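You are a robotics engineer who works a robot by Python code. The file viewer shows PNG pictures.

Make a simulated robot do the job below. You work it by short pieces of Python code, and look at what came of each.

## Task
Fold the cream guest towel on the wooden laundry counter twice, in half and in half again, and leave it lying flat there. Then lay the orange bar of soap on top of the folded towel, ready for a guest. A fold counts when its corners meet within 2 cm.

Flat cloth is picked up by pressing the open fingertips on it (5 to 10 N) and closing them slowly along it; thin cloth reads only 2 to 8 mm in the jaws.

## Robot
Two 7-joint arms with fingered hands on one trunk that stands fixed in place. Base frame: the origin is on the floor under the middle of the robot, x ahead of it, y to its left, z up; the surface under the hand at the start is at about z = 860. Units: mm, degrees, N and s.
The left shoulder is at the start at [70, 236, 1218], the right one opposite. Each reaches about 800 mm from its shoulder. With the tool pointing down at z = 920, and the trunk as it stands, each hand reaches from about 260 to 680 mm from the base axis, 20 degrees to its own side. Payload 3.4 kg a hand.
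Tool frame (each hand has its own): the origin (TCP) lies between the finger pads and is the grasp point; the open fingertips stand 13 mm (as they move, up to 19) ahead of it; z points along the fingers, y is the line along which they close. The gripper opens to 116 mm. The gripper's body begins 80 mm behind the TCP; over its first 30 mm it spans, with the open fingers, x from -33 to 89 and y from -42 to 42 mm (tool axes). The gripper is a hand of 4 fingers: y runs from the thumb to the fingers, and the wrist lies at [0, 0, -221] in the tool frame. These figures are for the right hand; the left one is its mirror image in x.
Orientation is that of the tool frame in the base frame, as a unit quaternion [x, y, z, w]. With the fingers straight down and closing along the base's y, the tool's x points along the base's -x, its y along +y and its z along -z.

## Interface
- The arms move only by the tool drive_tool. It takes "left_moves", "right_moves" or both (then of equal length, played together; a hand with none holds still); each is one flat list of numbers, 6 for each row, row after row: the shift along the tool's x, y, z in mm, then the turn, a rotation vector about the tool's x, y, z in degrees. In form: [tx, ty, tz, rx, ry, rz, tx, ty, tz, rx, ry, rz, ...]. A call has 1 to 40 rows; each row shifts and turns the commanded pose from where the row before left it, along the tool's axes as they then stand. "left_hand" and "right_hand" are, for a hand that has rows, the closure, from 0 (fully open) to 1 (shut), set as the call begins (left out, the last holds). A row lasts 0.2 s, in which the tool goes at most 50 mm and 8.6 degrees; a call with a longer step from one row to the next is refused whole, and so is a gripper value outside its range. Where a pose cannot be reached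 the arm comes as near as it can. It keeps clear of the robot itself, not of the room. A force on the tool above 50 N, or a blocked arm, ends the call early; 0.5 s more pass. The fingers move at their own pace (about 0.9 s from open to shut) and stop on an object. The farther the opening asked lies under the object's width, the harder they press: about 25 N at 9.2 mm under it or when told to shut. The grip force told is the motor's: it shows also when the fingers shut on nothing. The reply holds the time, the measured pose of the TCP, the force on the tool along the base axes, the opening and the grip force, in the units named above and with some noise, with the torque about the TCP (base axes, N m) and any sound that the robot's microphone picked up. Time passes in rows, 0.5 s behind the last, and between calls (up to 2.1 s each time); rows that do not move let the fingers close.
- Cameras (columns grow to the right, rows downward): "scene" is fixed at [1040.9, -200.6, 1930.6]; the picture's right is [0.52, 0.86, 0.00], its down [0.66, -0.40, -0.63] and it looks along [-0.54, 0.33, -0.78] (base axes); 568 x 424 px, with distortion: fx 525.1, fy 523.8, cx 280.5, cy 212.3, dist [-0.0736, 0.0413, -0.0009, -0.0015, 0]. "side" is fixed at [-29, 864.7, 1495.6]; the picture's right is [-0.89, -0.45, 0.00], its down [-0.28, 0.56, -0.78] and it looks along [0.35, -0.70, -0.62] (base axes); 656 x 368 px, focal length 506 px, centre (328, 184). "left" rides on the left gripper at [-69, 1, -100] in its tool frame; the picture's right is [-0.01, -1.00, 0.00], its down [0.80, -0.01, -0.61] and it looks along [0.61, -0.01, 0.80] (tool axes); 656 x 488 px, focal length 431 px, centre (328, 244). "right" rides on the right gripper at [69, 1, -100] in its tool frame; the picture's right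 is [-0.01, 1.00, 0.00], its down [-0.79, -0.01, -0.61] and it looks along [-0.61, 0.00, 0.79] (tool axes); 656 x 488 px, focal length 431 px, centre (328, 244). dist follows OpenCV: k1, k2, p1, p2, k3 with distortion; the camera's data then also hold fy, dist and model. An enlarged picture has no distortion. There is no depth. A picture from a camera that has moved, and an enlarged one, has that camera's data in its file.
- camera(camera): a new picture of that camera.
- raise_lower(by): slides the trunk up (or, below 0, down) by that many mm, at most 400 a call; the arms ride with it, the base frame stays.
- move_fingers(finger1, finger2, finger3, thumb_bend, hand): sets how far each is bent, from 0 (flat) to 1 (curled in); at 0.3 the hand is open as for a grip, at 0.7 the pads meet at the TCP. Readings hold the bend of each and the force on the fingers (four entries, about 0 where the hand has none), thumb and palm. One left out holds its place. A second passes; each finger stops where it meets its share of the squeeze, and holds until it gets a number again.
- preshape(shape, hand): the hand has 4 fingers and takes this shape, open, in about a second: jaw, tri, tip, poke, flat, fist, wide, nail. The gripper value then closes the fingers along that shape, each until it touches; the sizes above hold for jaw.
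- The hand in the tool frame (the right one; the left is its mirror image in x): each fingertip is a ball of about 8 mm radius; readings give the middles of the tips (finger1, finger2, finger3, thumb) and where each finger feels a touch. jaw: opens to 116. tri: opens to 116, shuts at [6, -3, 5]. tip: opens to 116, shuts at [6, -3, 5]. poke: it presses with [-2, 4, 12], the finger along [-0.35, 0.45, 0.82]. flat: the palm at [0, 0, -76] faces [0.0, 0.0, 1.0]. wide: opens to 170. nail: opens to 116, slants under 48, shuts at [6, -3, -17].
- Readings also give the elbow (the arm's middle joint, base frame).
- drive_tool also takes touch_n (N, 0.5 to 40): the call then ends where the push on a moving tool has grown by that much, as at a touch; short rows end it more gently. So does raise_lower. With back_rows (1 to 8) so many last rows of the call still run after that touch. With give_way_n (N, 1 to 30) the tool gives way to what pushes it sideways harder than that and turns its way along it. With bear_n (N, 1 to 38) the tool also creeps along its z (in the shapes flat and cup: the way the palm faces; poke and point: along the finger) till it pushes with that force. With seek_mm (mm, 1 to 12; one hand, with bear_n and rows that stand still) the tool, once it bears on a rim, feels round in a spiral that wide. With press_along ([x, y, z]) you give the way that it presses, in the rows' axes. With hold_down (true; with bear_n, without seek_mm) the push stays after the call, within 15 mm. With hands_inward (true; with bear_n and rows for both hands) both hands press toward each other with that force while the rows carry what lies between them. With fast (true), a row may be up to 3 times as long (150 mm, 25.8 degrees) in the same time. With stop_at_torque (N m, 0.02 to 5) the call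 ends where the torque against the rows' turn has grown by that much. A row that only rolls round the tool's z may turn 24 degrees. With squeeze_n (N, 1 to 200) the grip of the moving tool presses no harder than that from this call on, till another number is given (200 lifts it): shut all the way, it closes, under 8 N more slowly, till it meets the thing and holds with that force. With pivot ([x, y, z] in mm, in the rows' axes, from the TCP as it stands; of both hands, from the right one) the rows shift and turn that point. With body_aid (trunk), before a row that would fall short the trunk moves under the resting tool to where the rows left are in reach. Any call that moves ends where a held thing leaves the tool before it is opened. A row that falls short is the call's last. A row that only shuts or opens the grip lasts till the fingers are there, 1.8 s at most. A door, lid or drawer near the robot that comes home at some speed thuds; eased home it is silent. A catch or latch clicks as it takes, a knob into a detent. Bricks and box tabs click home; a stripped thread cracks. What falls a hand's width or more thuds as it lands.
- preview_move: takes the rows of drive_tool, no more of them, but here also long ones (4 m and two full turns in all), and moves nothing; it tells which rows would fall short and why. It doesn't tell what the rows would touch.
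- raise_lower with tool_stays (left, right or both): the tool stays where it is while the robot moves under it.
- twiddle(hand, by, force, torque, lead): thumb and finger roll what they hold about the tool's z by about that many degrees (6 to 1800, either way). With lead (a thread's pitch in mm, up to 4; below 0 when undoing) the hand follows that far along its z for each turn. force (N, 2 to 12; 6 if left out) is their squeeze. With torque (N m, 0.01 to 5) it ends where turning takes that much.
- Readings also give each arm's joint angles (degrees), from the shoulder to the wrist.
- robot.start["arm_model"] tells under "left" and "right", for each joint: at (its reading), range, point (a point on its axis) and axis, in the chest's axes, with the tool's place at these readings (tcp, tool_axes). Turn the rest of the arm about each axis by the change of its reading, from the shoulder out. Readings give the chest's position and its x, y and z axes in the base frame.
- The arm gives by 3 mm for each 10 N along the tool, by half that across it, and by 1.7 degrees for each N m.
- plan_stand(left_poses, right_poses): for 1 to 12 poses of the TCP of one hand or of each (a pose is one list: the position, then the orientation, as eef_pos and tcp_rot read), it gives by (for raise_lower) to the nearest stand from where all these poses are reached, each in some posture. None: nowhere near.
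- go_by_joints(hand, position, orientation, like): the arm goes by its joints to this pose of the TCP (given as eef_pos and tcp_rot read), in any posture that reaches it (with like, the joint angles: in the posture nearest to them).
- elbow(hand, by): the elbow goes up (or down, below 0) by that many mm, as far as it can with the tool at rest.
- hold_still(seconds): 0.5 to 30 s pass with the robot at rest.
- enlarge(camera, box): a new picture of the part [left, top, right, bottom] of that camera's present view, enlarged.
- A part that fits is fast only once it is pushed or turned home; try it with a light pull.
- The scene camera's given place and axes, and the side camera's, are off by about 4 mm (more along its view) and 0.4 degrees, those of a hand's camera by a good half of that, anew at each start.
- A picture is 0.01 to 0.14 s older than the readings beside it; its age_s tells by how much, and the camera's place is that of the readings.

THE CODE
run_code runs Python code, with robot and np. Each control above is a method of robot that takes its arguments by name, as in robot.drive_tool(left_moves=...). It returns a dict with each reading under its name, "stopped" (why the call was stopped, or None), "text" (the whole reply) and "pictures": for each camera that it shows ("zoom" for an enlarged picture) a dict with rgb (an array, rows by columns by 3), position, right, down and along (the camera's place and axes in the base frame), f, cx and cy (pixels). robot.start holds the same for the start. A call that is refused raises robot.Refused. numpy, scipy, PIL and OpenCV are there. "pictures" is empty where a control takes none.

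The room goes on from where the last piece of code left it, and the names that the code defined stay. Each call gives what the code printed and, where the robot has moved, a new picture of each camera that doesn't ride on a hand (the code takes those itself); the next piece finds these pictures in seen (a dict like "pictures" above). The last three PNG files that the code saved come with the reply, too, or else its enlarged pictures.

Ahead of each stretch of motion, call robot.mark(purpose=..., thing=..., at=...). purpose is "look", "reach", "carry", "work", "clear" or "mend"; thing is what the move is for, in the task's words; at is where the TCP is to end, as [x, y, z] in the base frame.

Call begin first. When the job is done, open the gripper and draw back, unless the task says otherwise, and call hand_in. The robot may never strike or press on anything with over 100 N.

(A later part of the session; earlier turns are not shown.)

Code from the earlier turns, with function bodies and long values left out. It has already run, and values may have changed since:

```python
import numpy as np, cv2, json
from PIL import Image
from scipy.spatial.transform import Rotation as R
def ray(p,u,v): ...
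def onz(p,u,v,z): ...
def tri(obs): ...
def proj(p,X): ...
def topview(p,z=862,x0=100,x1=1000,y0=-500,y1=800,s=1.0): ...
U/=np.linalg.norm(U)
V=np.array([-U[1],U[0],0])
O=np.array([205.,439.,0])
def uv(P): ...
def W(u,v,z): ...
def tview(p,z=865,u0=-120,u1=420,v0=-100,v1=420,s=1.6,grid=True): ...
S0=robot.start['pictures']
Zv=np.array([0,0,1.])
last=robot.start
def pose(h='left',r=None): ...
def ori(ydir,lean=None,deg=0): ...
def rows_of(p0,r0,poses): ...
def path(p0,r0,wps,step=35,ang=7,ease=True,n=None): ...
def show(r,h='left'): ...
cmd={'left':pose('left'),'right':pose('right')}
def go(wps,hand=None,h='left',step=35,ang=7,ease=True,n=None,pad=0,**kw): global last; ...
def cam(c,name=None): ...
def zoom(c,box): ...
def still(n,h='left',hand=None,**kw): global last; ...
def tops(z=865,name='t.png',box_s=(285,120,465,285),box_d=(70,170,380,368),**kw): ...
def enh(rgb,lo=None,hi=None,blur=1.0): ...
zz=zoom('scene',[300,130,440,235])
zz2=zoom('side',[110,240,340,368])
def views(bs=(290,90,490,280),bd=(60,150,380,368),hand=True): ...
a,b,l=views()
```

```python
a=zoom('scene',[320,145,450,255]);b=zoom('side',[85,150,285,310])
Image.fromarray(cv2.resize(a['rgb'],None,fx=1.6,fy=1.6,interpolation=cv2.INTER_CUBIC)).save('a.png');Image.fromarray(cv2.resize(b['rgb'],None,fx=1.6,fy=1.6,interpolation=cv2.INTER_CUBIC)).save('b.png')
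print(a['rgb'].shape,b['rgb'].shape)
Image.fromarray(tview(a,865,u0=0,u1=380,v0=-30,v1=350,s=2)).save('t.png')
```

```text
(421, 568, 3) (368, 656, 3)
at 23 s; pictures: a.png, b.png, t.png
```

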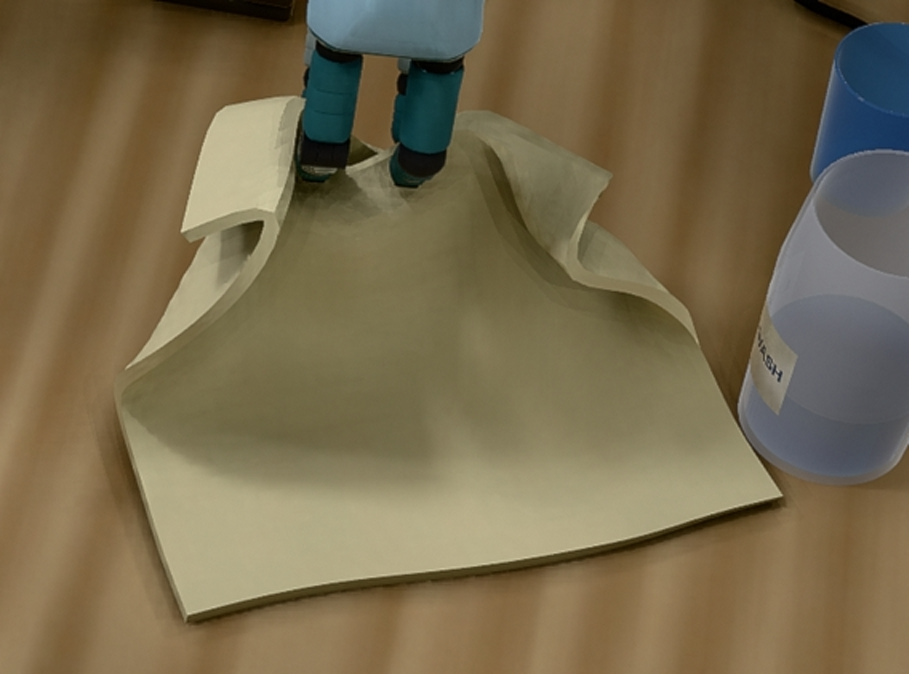

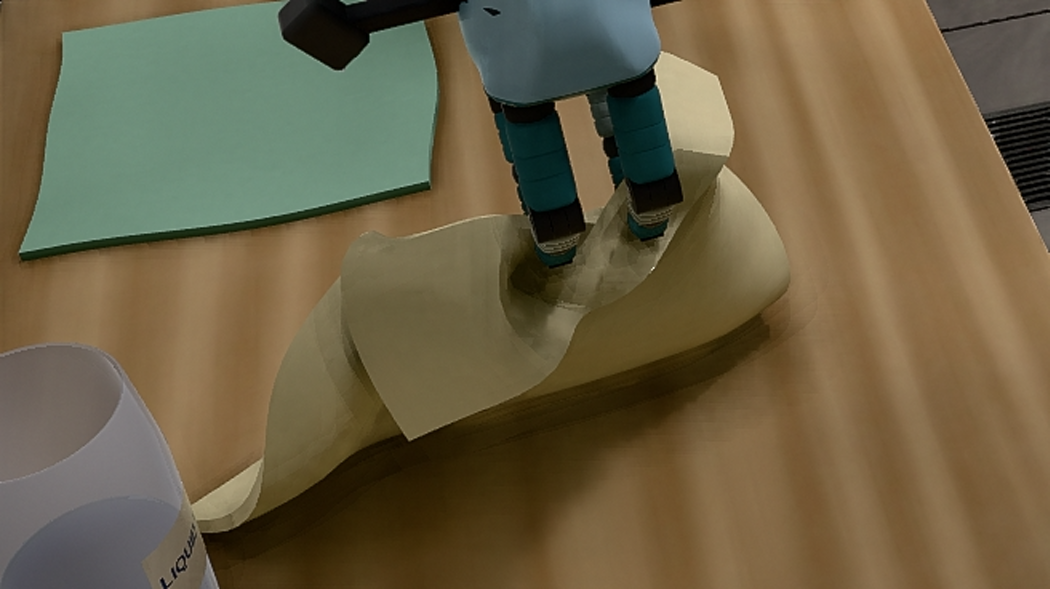

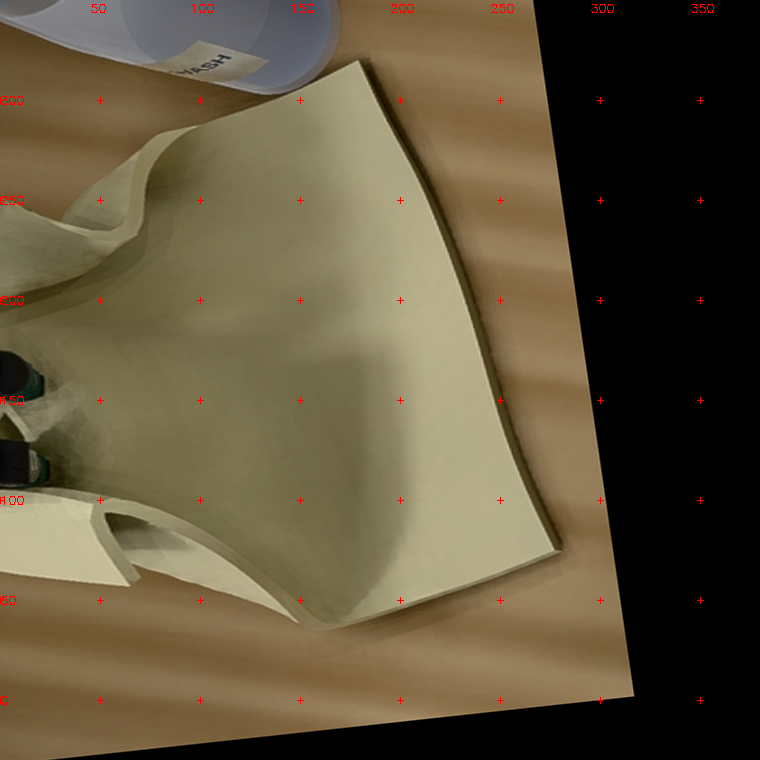

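```python
sc=S0['scene'];sd=S0['side']
im=np.hstack([tview(sc,861,u0=-50,u1=600,v0=-200,v1=100,s=1.4),tview(sd,861,u0=-50,u1=600,v0=-200,v1=100,s=1.4)])
im2=np.hstack([tview(S0['left'],861,u0=-50,u1=600,v0=-200,v1=100,s=1.4),tview(S0['right'],861,u0=-50,u1=600,v0=-200,v1=100,s=1.4)])
Image.fromarray(np.vstack([im,im2])).save('t.png')
def P7(p,r): return [float(x) for x in list(p)+list(r.as_quat())]
for u in (165,225,300):
  for yd in (V,-V):
    for t in (55,70):
        ps=[P7(W(u,-110,866),ori(yd,-V,t)),P7(W(u,10,985),ori(yd,-V,10)),P7(W(u,130,890),ori(yd,V,25))]
        print(u,yd@V,t,robot.plan_stand(left_poses=ps)['text'][:150])
```

```text
165 1.0 55 by: 0.0
165 1.0 70 by: 0.0
165 -1.0 55 by: 0.0
165 -1.0 70 by: 0.0
225 1.0 55 by: 0.0
225 1.0 70 by: -100.0
225 -1.0 55 by: -100.0
225 -1.0 70 by: -100.0
300 1.0 55 by: -100.0
300 1.0 70 by: -100.0
300 -1.0 55 by: -100.0
300 -1.0 70 by: -100.0
at 23 s; pictures: scene, side, t.png
```

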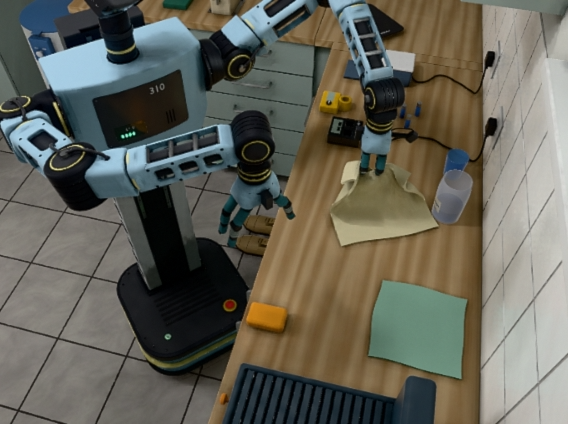

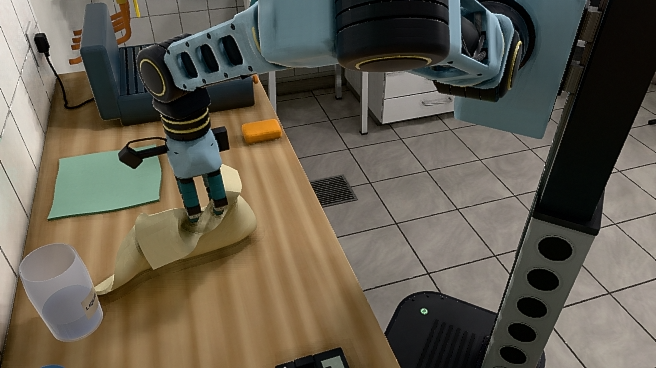

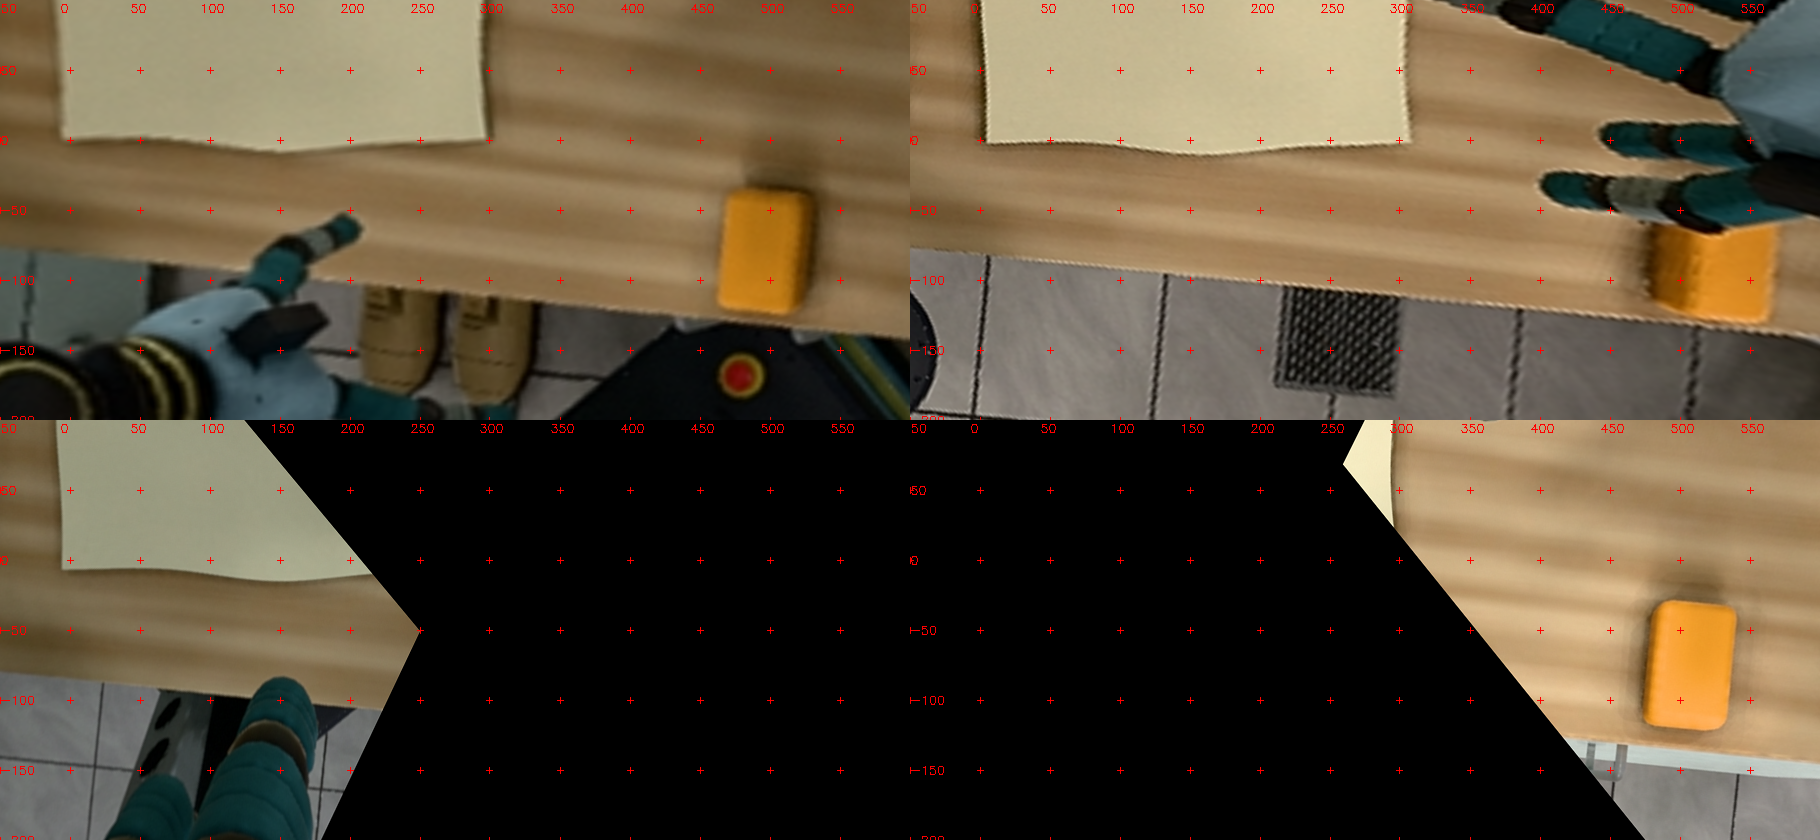

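```python
O_new=W(0,-86,0);U_old,V_old,O_old=U.copy(),V.copy(),O.copy()
U=R.from_euler('z',-5.4,degrees=True).apply(U_old);V=np.array([-U[1],U[0],0]);O=O_new
print(U,V,O,uv(cmd['left'][0]),'bottle',uv(O_old+130*U_old+337*V_old))
robot.mark(purpose='carry',thing='cream guest towel',at=W(125,100,1115).tolist())
go([(W(125,190,1075),ori(-U)),(W(125,100,1115),ori(-U))],step=22)
a,b,l=views(bs=(250,90,450,280),bd=(100,110,420,330))
```

```text
[ 0.7 -0.7  0. ] [0.7 0.7 0. ] [150.6 372.4   0. ] [ 115.2  215.8 1010. ] bottle [ 89.6 433.4   0. ]
t 25.5 stopped None | uvz [ 125.4  100.3 1111.5] xyz [ 310.2  355.6 1111.5] | zaxis(u,v,z) [-0.005, -0.002, -1.0]
  F [0.0, -0.2, -0.7] T [0.02, 0.01, 0.0] w 9.6 grip 7.7 ff [0.0, 0.1, 0.0, 0.0, 0.0, 0.0]
  tips [[-19.0, 11.9, 2.5], [19.2, 10.3, 3.9], [18.2, -9.6, 2.5], [-18.2, -7.8, 2.8]] j [23.7, 131.9, -14.5, 131.5, -51.8, 76.2, -22.2] elbow [25.1, 443.4, 1392.0]
at 28 s; pictures: scene, side, a.png, b.png, l.png
```

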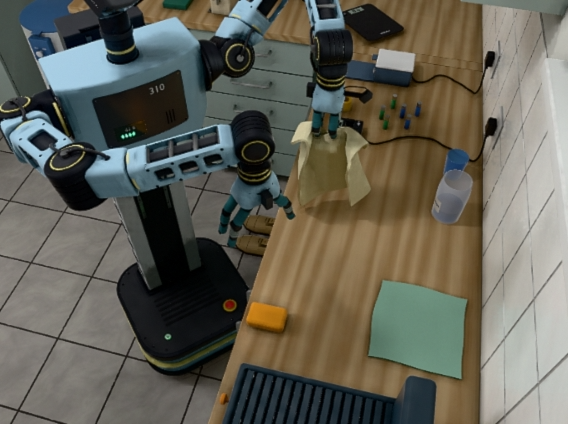

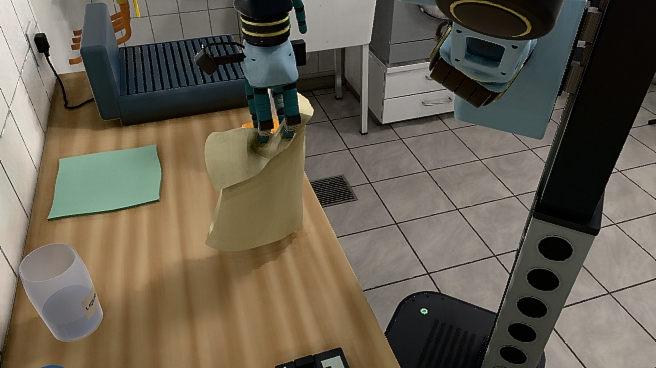

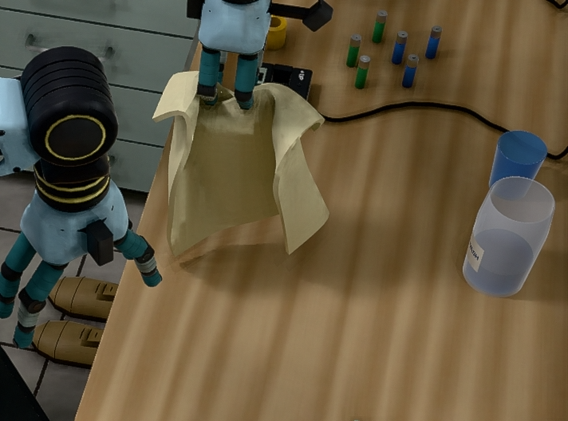

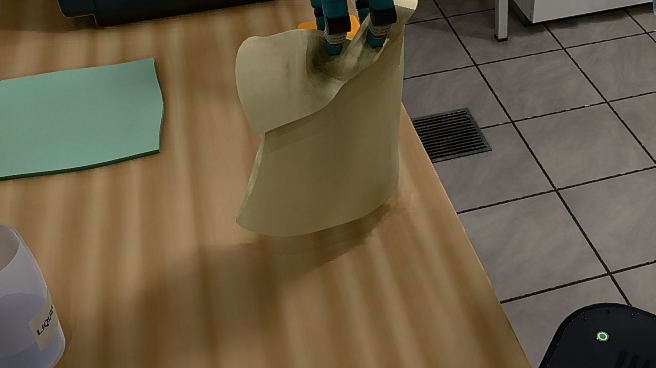

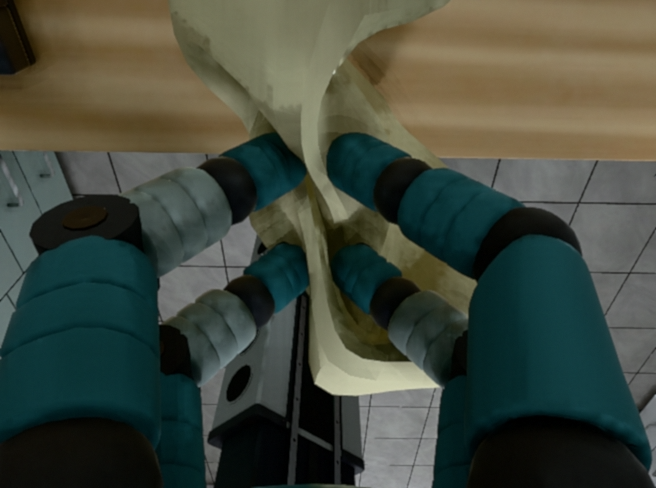

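```python
def match(pa,pt,pb,curve):
    c=np.array(curve,float);t=np.linspace(0,len(c)-1,300)
    cc=np.stack([np.interp(t,np.arange(len(c)),c[:,i]) for i in (0,1)],1)
    res=[tri([(pa,*pt),(pb,*q)]) for q in cc];i=int(np.argmin([r[1][0] for r in res]))
    return uv(res[i][0]),round(res[i][1][0],1),cc[i]
cv_=[(237,221),(250,231),(270,235),(300,235),(330,229),(360,218),(385,205),(398,192)]
for pt in [(200,241),(220,230),(245,222),(275,213),(328,213)]:
    print(pt,match(a,pt,b,cv_))
for nm,pt in (('D',(176,257)),('C',(289,253))):
    print(nm,[uv(onz(a,*pt,z)) for z in (865,885,905)])
print('B',tri([(a,324,121),(b,264,134)]),uv(tri([(a,324,121),(b,264,134)])[0]))
```

```text
(200, 241) (array([141.7,  87.8, 883.6]), 0.0, array([376.1, 209.7]))
(220, 230) (array([126.4, 108.7, 892.3]), 0.1, array([359.6, 218.1]))
(245, 222) (array([113.9, 136.2, 900.5]), 0.1, array([335. , 227.2]))
(275, 213) (array([102.3, 169.7, 912.7]), 0.1, array([302. , 234.6]))
(328, 213) (array([112.2, 228.2, 939.4]), 2.5, array([237., 221.]))
D [array([157.7,  62.3, 865. ]), array([174.2,  65.3, 885. ]), array([190.7,  68.2, 905. ])]
C [array([119.1, 194.1, 865. ]), array([136.3, 194.6, 885. ]), array([153.5, 195. , 905. ])]
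B (array([ 350.3,  454.3, 1055. ]), [8.494635396843874, 8.494635396843877]) [  84.5  198.7 1055. ]
at 28 s; pictures: none, as the robot has not moved
```

```python
def rot(axis,deg): return R.from_rotvec(np.array(axis,float)/np.linalg.norm(axis)*np.radians(deg))
def Rf(tilt,skew=15,yaw=0):
    # tilt>0: wrist toward +U ; skew>0: wrist toward +V ; yaw about vertical
    return rot(Zv,yaw)*rot(V,tilt)*rot(-U,skew)*ori(-U)
print(Rf(20).as_matrix()[:,2]@U,Rf(0).as_matrix()[:,2]@V)
def go2(wl,wr,step=25,ang=7,preview=False,**kw):
    global last
    n=max(len(path(*cmd['left'],wl,step,ang)),len(path(*cmd['right'],wr,40,ang)))
    pl=path(*cmd['left'],wl,n=n);pr=path(*cmd['right'],wr,n=n)
    a=dict(left_moves=rows_of(*cmd['left'],pl),right_moves=rows_of(*cmd['right'],pr))
    if preview: print(robot.preview_move(**a)['text']);return
    last=robot.drive_tool(**a,**kw)
    cmd['left'],cmd['right']=(pl[-1],pr[-1]) if not last['stopped'] else (pose('left'),pose('right'))
    show(last,'left');show(last,'right')
wl=[(W(165,100,1128),Rf(-4,7,-4)),(W(262,100,1108),Rf(-15,15,-12))]
wr=[(np.array([420,-200,1120.]),cmd['right'][1])]
go2(wl,wr,preview=True)
print(robot.preview_move(left_moves=rows_of(*cmd['left'],wl+[(W(190,100,1010),Rf(-20,15,-10)),(W(120,100,945),Rf(0,15,0)),(W(165,100,900),Rf(55,15,0))]))['text'])
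```

```text
-0.3303660895493521 -0.25881904510252074
every row is in reach
left fingertips at the last pose, as now bent (base frame): [[417.0, 277.0, 1094.0], [386.0, 256.0, 1103.0], [397.0, 241.0, 1109.0], [428.0, 260.0, 1099.0]]
right fingertips at the last pose, as now bent (base frame): [[399.0, -135.0, 1115.0], [437.0, -135.0, 1115.0], [437.0, -267.0, 1115.0], [399.0, -267.0, 1115.0]]
every row is in reach
left fingertips at the last pose, as now bent (base frame): [[341.0, 349.0, 902.0], [321.0, 317.0, 905.0], [330.0, 308.0, 890.0], [350.0, 341.0, 886.0]]
at 30 s; pictures: scene, side
```

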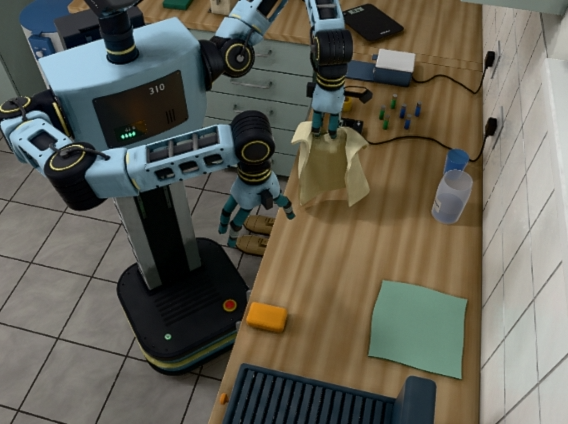

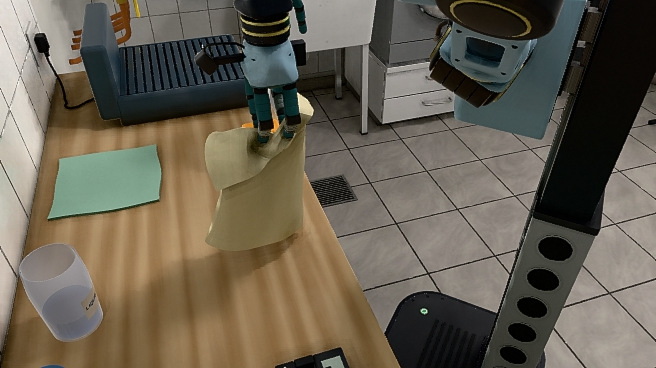

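```python
robot.mark(purpose='carry',thing='cream guest towel',at=W(262,100,1108).tolist())
go2(wl,wr,step=20,ang=4)
a,b,l=views(bs=(230,130,430,300),bd=(90,70,410,290))
```

```text
t 32.6 stopped None | uvz [ 262.7   99.6 1104.9] xyz [ 407.4  258.6 1104.9] | zaxis(u,v,z) [0.188, -0.306, -0.933]
  F [0.5, 0.1, -1.1] T [-0.01, 0.01, 0.05] w 9.6 grip 7.8 ff [0.0, 0.0, 0.0, 0.1, 0.0, 0.0]
  tips [[-19.2, 10.2, 2.6], [19.2, 10.3, 3.9], [18.2, -9.6, 2.5], [-19.1, -9.7, 3.0]] j [-17.2, 126.3, 17.7, 110.1, -36.7, 71.8, -37.0] elbow [145.9, 449.7, 1368.5]
t 32.6 stopped None | uvz [ 592.9 -218.6 1119.4] xyz [ 418.5 -199.9 1119.4] | zaxis(u,v,z) [-0.001, -0.004, -1.0]
  F [-0.5, -0.1, -1.5] T [-0.01, -0.02, 0.01] w 115.8 grip 0.1 ff [0.1, 0.0, 0.0, 0.1, 0.0, 0.0]
  tips [[19.2, 66.2, 5.6], [-19.2, 66.1, 4.8], [-19.0, -65.4, 5.0], [18.6, -66.4, 4.8]] j [105.1, 54.4, -84.6, 112.5, -74.8, 102.8, 150.2] elbow [245.6, -443.2, 1269.3]
at 35 s; pictures: scene, side, a.png, b.png, l.png
```

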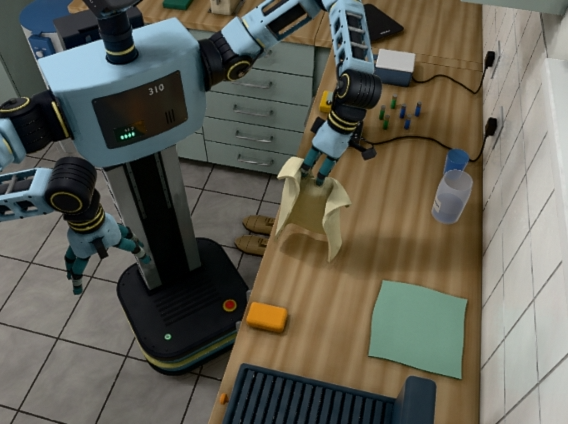

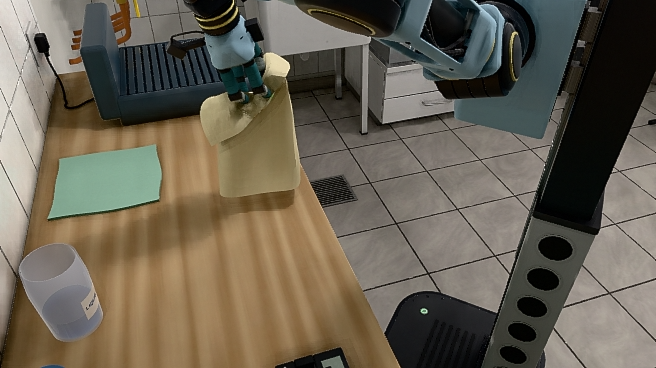

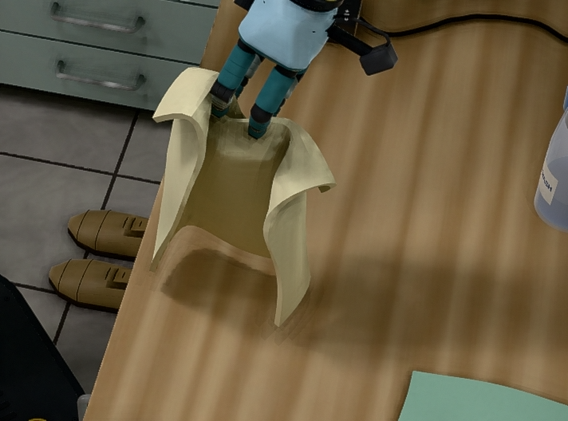

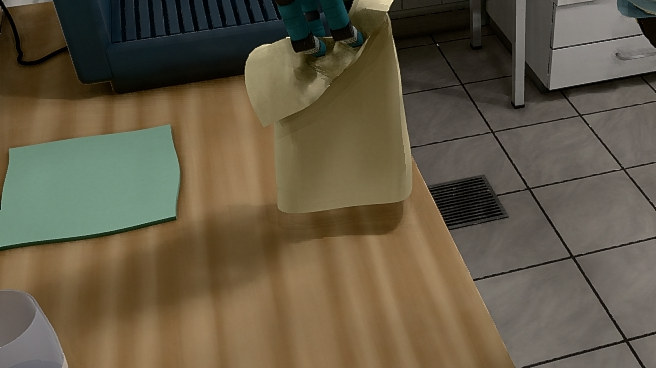

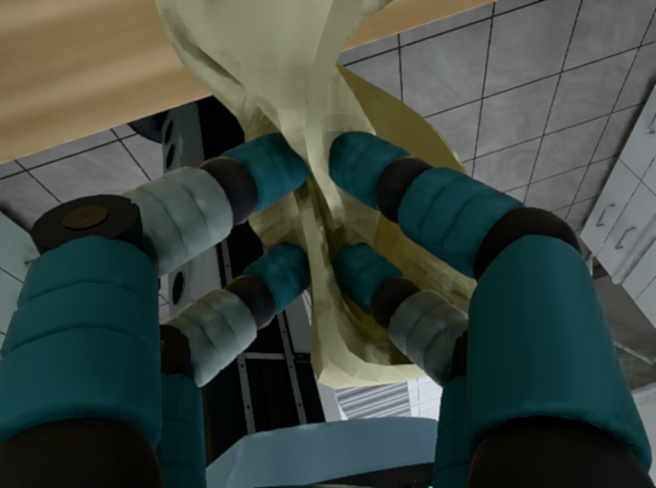

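```python
for nm,pt in (('D',(152,271)),('C',(277,326))):
    print(nm,[uv(onz(a,*pt,z)) for z in (865,885,905)])
robot.mark(purpose='work',thing='cream guest towel',at=W(150,115,975).tolist())
go([(W(245,115,1078),Rf(-20,15,-12)),(W(200,115,1025),Rf(-22,14,-11)),(W(150,115,975),Rf(-15,12,-10))],step=16,ang=4)
a,b,l=views(bs=(230,130,430,300),bd=(90,110,410,330))
```

```text
D [array([281. ,  25.3, 865. ]), array([295.2,  28.9, 885. ]), array([309.4,  32.5, 905. ])]
C [array([317.2, 161.9, 865. ]), array([330.7, 163. , 885. ]), array([344.2, 164. , 905. ])]
t 38.3 stopped None | uvz [149.5 114.2 971.1] xyz [337.2 348.5 971.1] | zaxis(u,v,z) [0.212, -0.252, -0.944]
  F [0.7, -0.9, -0.4] T [-0.01, -0.02, 0.0] w 9.6 grip 7.5 ff [0.0, 0.0, 0.0, 0.1, 0.1, 0.0]
  tips [[-19.2, 10.2, 2.6], [19.2, 10.3, 3.9], [19.0, -11.3, 4.1], [-19.1, -9.7, 3.0]] j [8.3, 115.0, -29.0, 122.4, -55.6, 57.2, -46.4] elbow [80.6, 490.3, 1323.4]
at 40 s; pictures: scene, side, a.png, b.png, l.png
```

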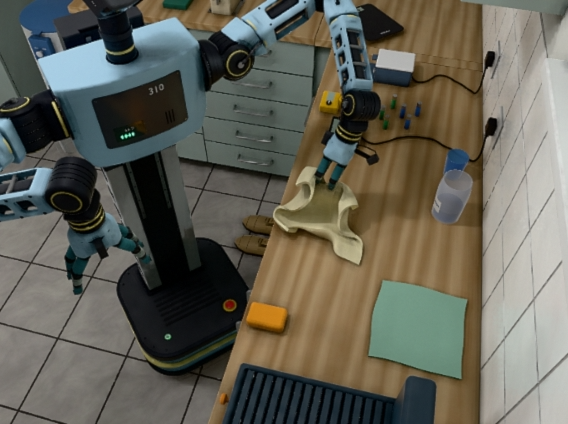

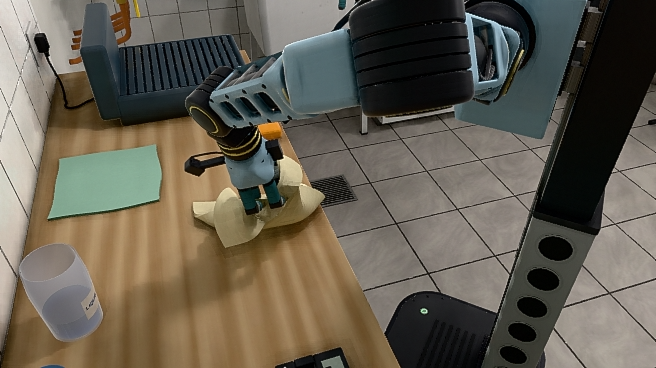

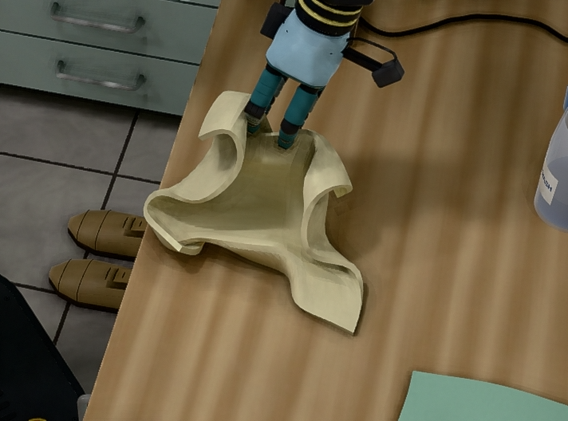

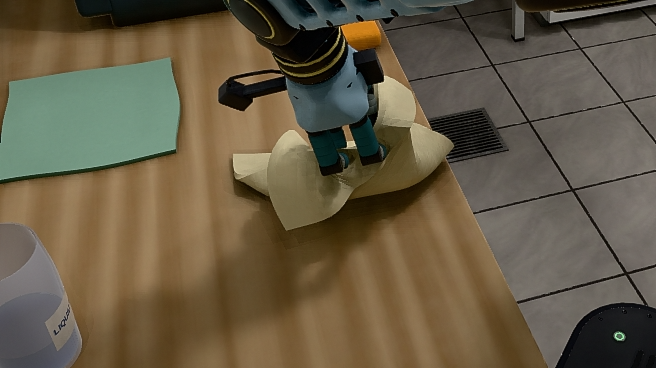

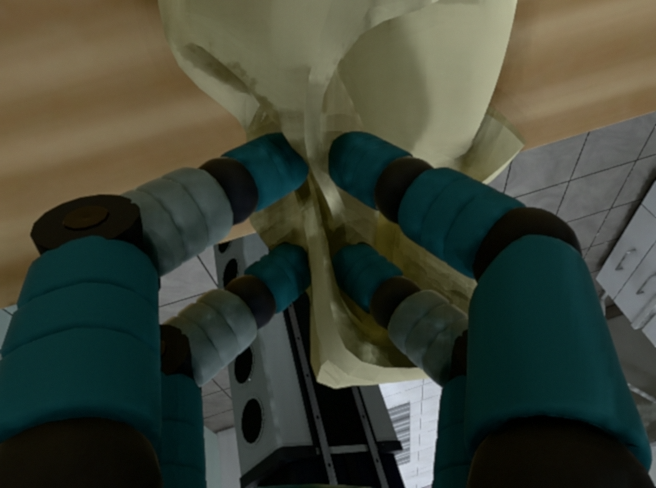

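```python
a=zoom('scene',[262,160,382,272]);Image.fromarray(cv2.resize(a['rgb'],None,fx=1.6,fy=1.6,interpolation=cv2.INTER_CUBIC)).save('a.png')
c=zoom('left',[330,0,600,220]);Image.fromarray(c['rgb']).save('l.png')
Image.fromarray(tview(a,865,u0=0,u1=380,v0=-60,v1=300,s=2)).save('t.png')
```

```text
at 40 s; pictures: a.png, l.png, t.png
```

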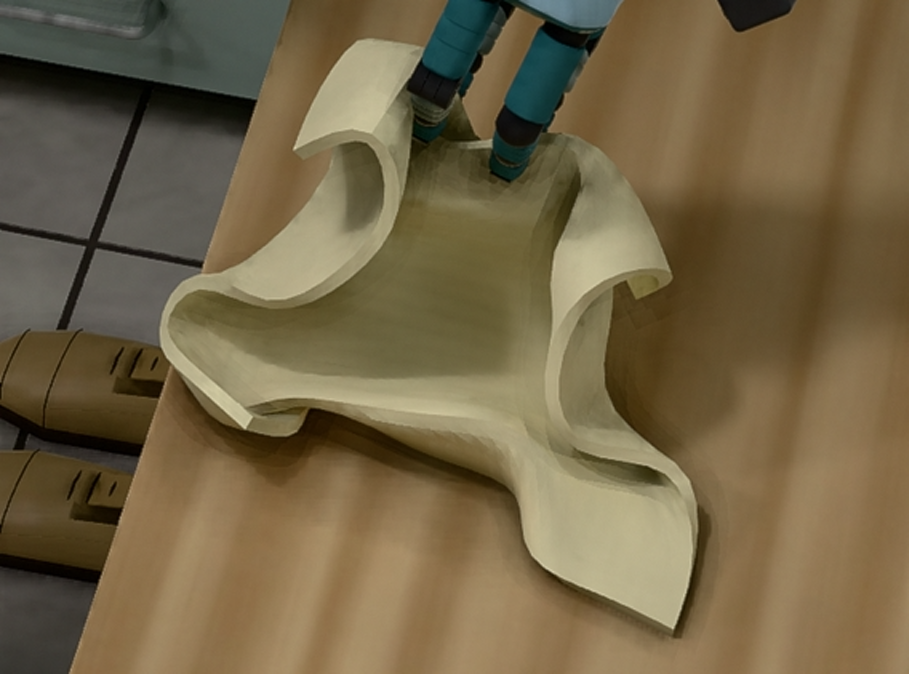

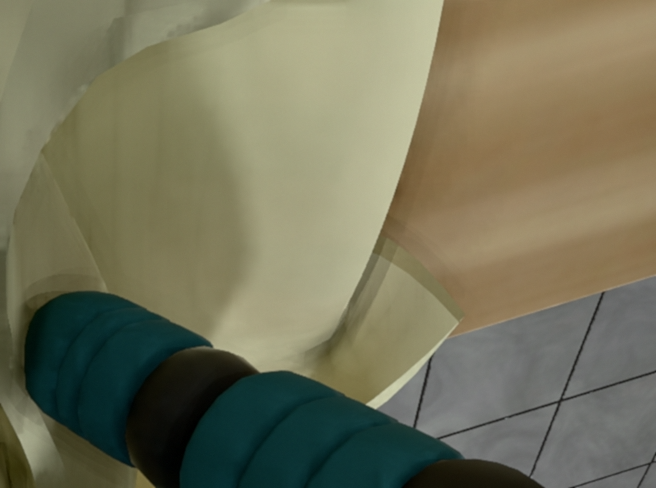

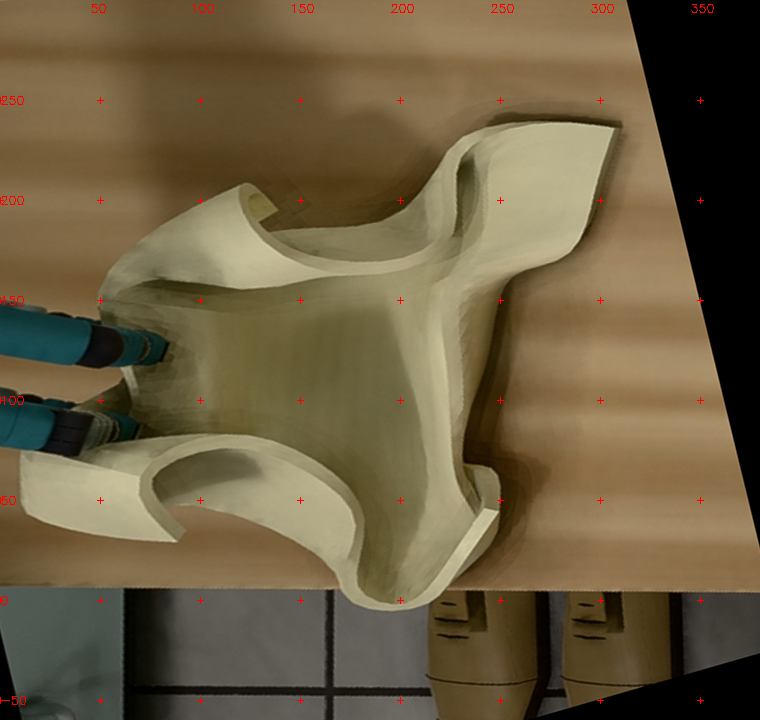

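```python
go([(W(110,115,983),Rf(-15,11,-9)),(W(65,112,972),Rf(-15,10,-8))],step=16,ang=4)
a=zoom('scene',[262,140,402,272]);Image.fromarray(cv2.resize(a['rgb'],None,fx=1.6,fy=1.6,interpolation=cv2.INTER_CUBIC)).save('a.png')
b=zoom('side',[140,150,400,330]);Image.fromarray(b['rgb']).save('b.png')
Image.fromarray(tview(a,865,u0=-20,u1=360,v0=-60,v1=300,s=2)).save('t.png')
```

```text
t 41.6 stopped None | uvz [ 63.8 113.3 969.9] xyz [275.6 408.1 969.9] | zaxis(u,v,z) [0.229, -0.207, -0.951]
  F [-0.4, 1.1, 0.6] T [0.04, 0.02, 0.02] w 9.6 grip 8.0 ff [0.0, 0.1, 0.0, 0.1, 0.1, 0.1]
  tips [[-19.2, 10.2, 2.6], [19.2, 10.3, 3.9], [19.0, -11.3, 4.1], [-19.1, -9.7, 3.0]] j [23.7, 128.2, -54.6, 126.1, -48.5, 51.7, -64.3] elbow [25.0, 464.2, 1363.7]
at 43 s; pictures: scene, side, a.png, b.png, t.png
```

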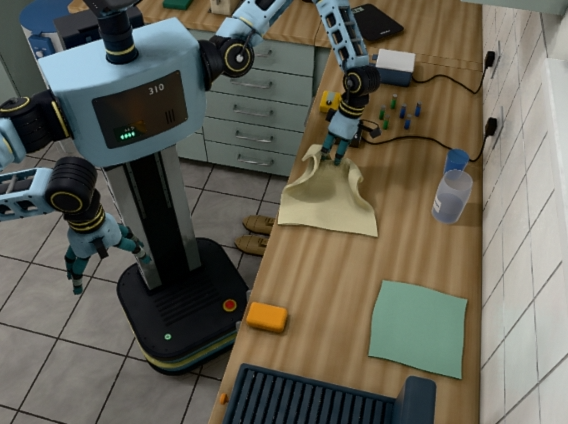

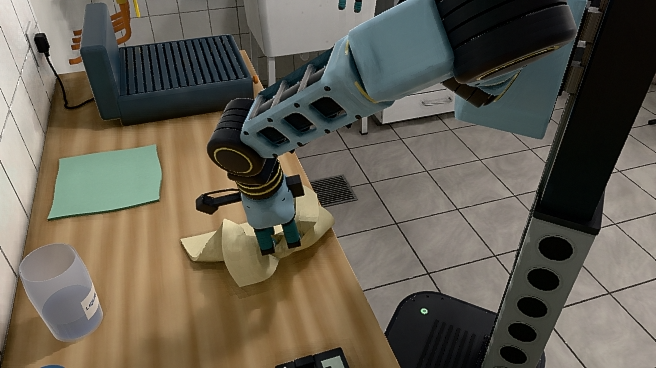

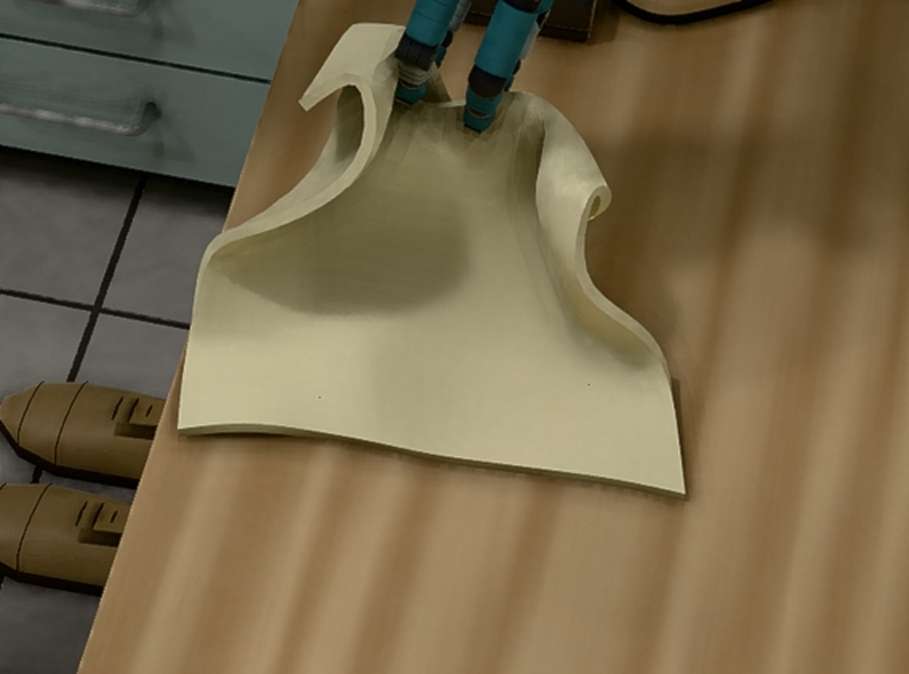

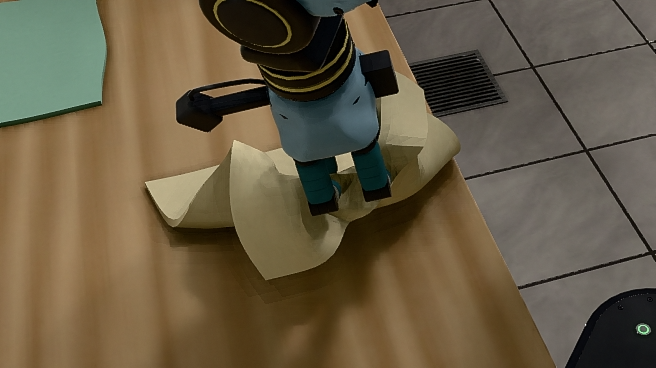

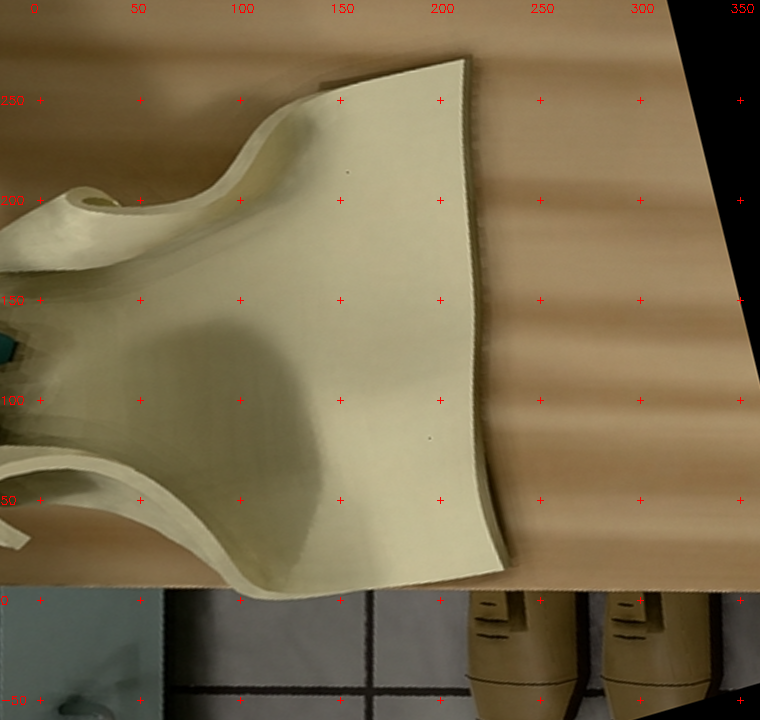

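```python
go([(W(38,108,932),Rf(-3,8,-6)),(W(25,106,908),Rf(12,6,-4))],step=14,ang=5)
def look(bs=(262,130,402,262),bd=(150,160,410,340),z=865,**kw):
    a=zoom('scene',bs);Image.fromarray(cv2.resize(a['rgb'],None,fx=1.5,fy=1.5,interpolation=cv2.INTER_CUBIC)).save('a.png')
    b=zoom('side',bd);Image.fromarray(cv2.resize(b['rgb'],None,fx=1.3,fy=1.3,interpolation=cv2.INTER_CUBIC)).save('b.png')
    kw={**dict(u0=-60,u1=300,v0=-60,v1=310,s=2),**kw}
    Image.fromarray(np.hstack([tview(a,z,**kw),tview(b,z,**kw)])).save('t.png');return a,b
a,b=look()
```

```text
t 45.1 stopped None | uvz [ 25.8 105.9 904.8] xyz [243.3 429.6 904.8] | zaxis(u,v,z) [-0.213, -0.095, -0.972]
  F [1.0, 0.7, -0.1] T [0.03, -0.05, 0.01] w 9.6 grip 7.5 ff [0.0, 0.0, 0.0, 0.1, 0.1, 0.0]
  tips [[-18.8, 12.3, 3.3], [18.8, 11.1, 3.9], [18.6, -9.6, 3.5], [-17.5, -7.7, 3.1]] j [-10.0, 129.0, -33.9, 130.2, -77.8, 46.6, -23.6] elbow [121.6, 458.5, 1374.7]
at 46 s; pictures: scene, side, a.png, b.png, t.png
```

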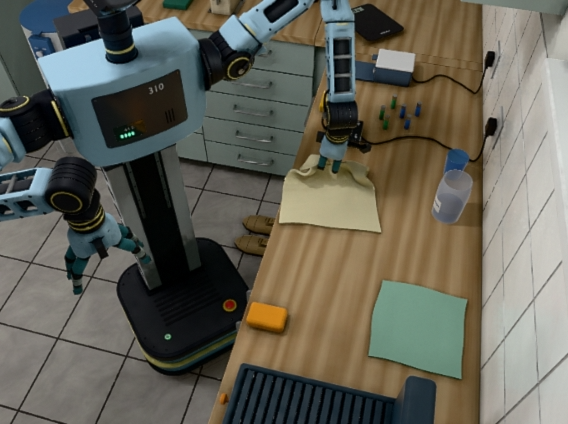

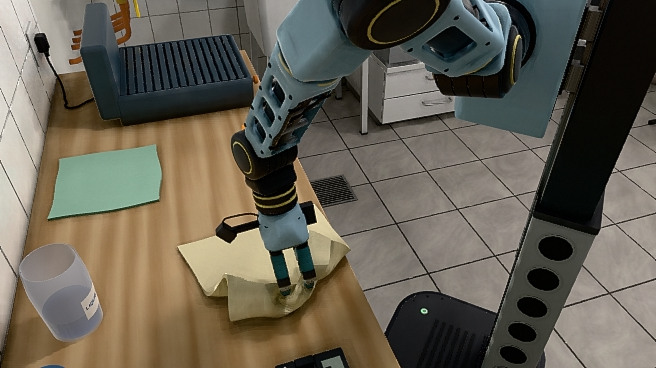

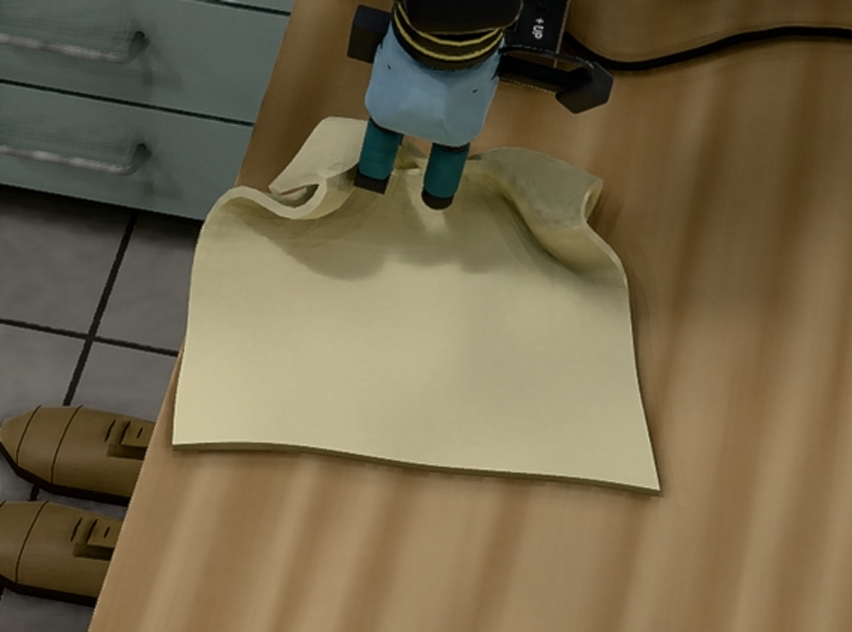

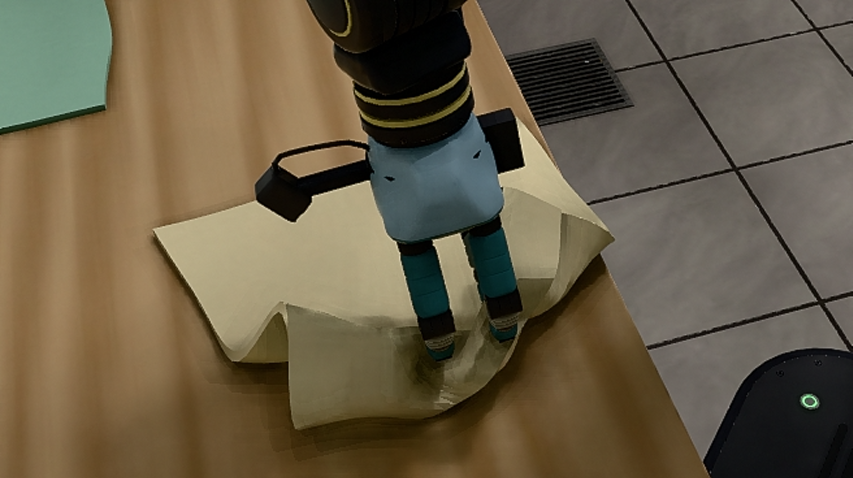

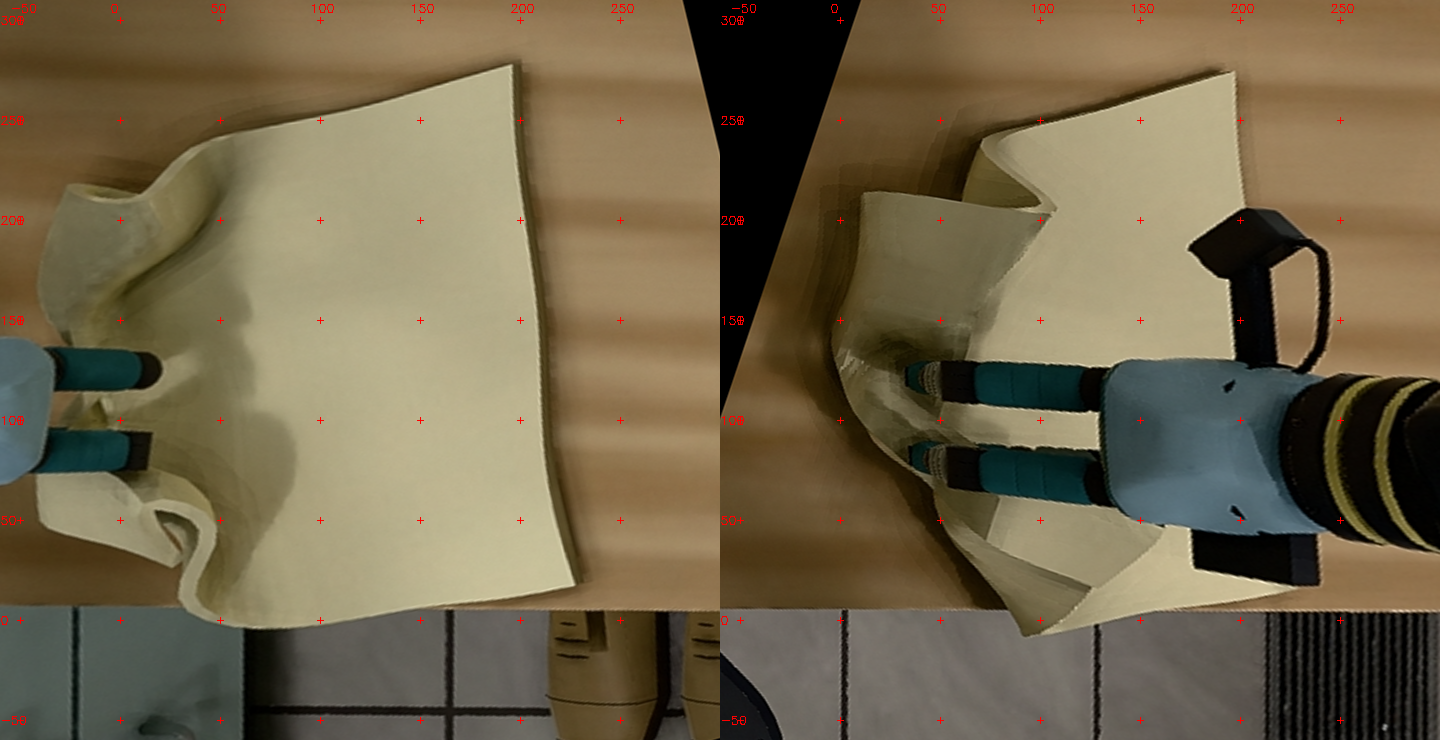

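```python
robot.mark(purpose='mend',thing='cream guest towel',at=W(18,62,878).tolist())
go([(W(20,80,896),Rf(5,3,0)),(W(18,62,883),Rf(0,0,3))],step=12,ang=5)
a,b=look(u0=-130,u1=260,v0=-90,v1=300)
```

```text
t 47.6 stopped None | uvz [ 19.3  61.1 879.7] xyz [207.3 402.3 879.7] | zaxis(u,v,z) [-0.004, -0.0, -1.0]
  F [0.5, 0.5, 2.1] T [0.09, -0.02, -0.04] w 8.8 grip 7.3 ff [0.0, 0.1, 0.0, 0.0, 0.1, 0.0]
  tips [[-18.8, 12.3, 3.3], [19.4, 9.6, 3.6], [19.6, -10.4, 3.0], [-17.5, -7.7, 3.1]] j [-4.9, 132.5, -52.5, 141.9, -102.4, 23.1, -1.8] elbow [103.1, 455.9, 1385.5]
at 48 s; pictures: scene, side, a.png, b.png, t.png
```

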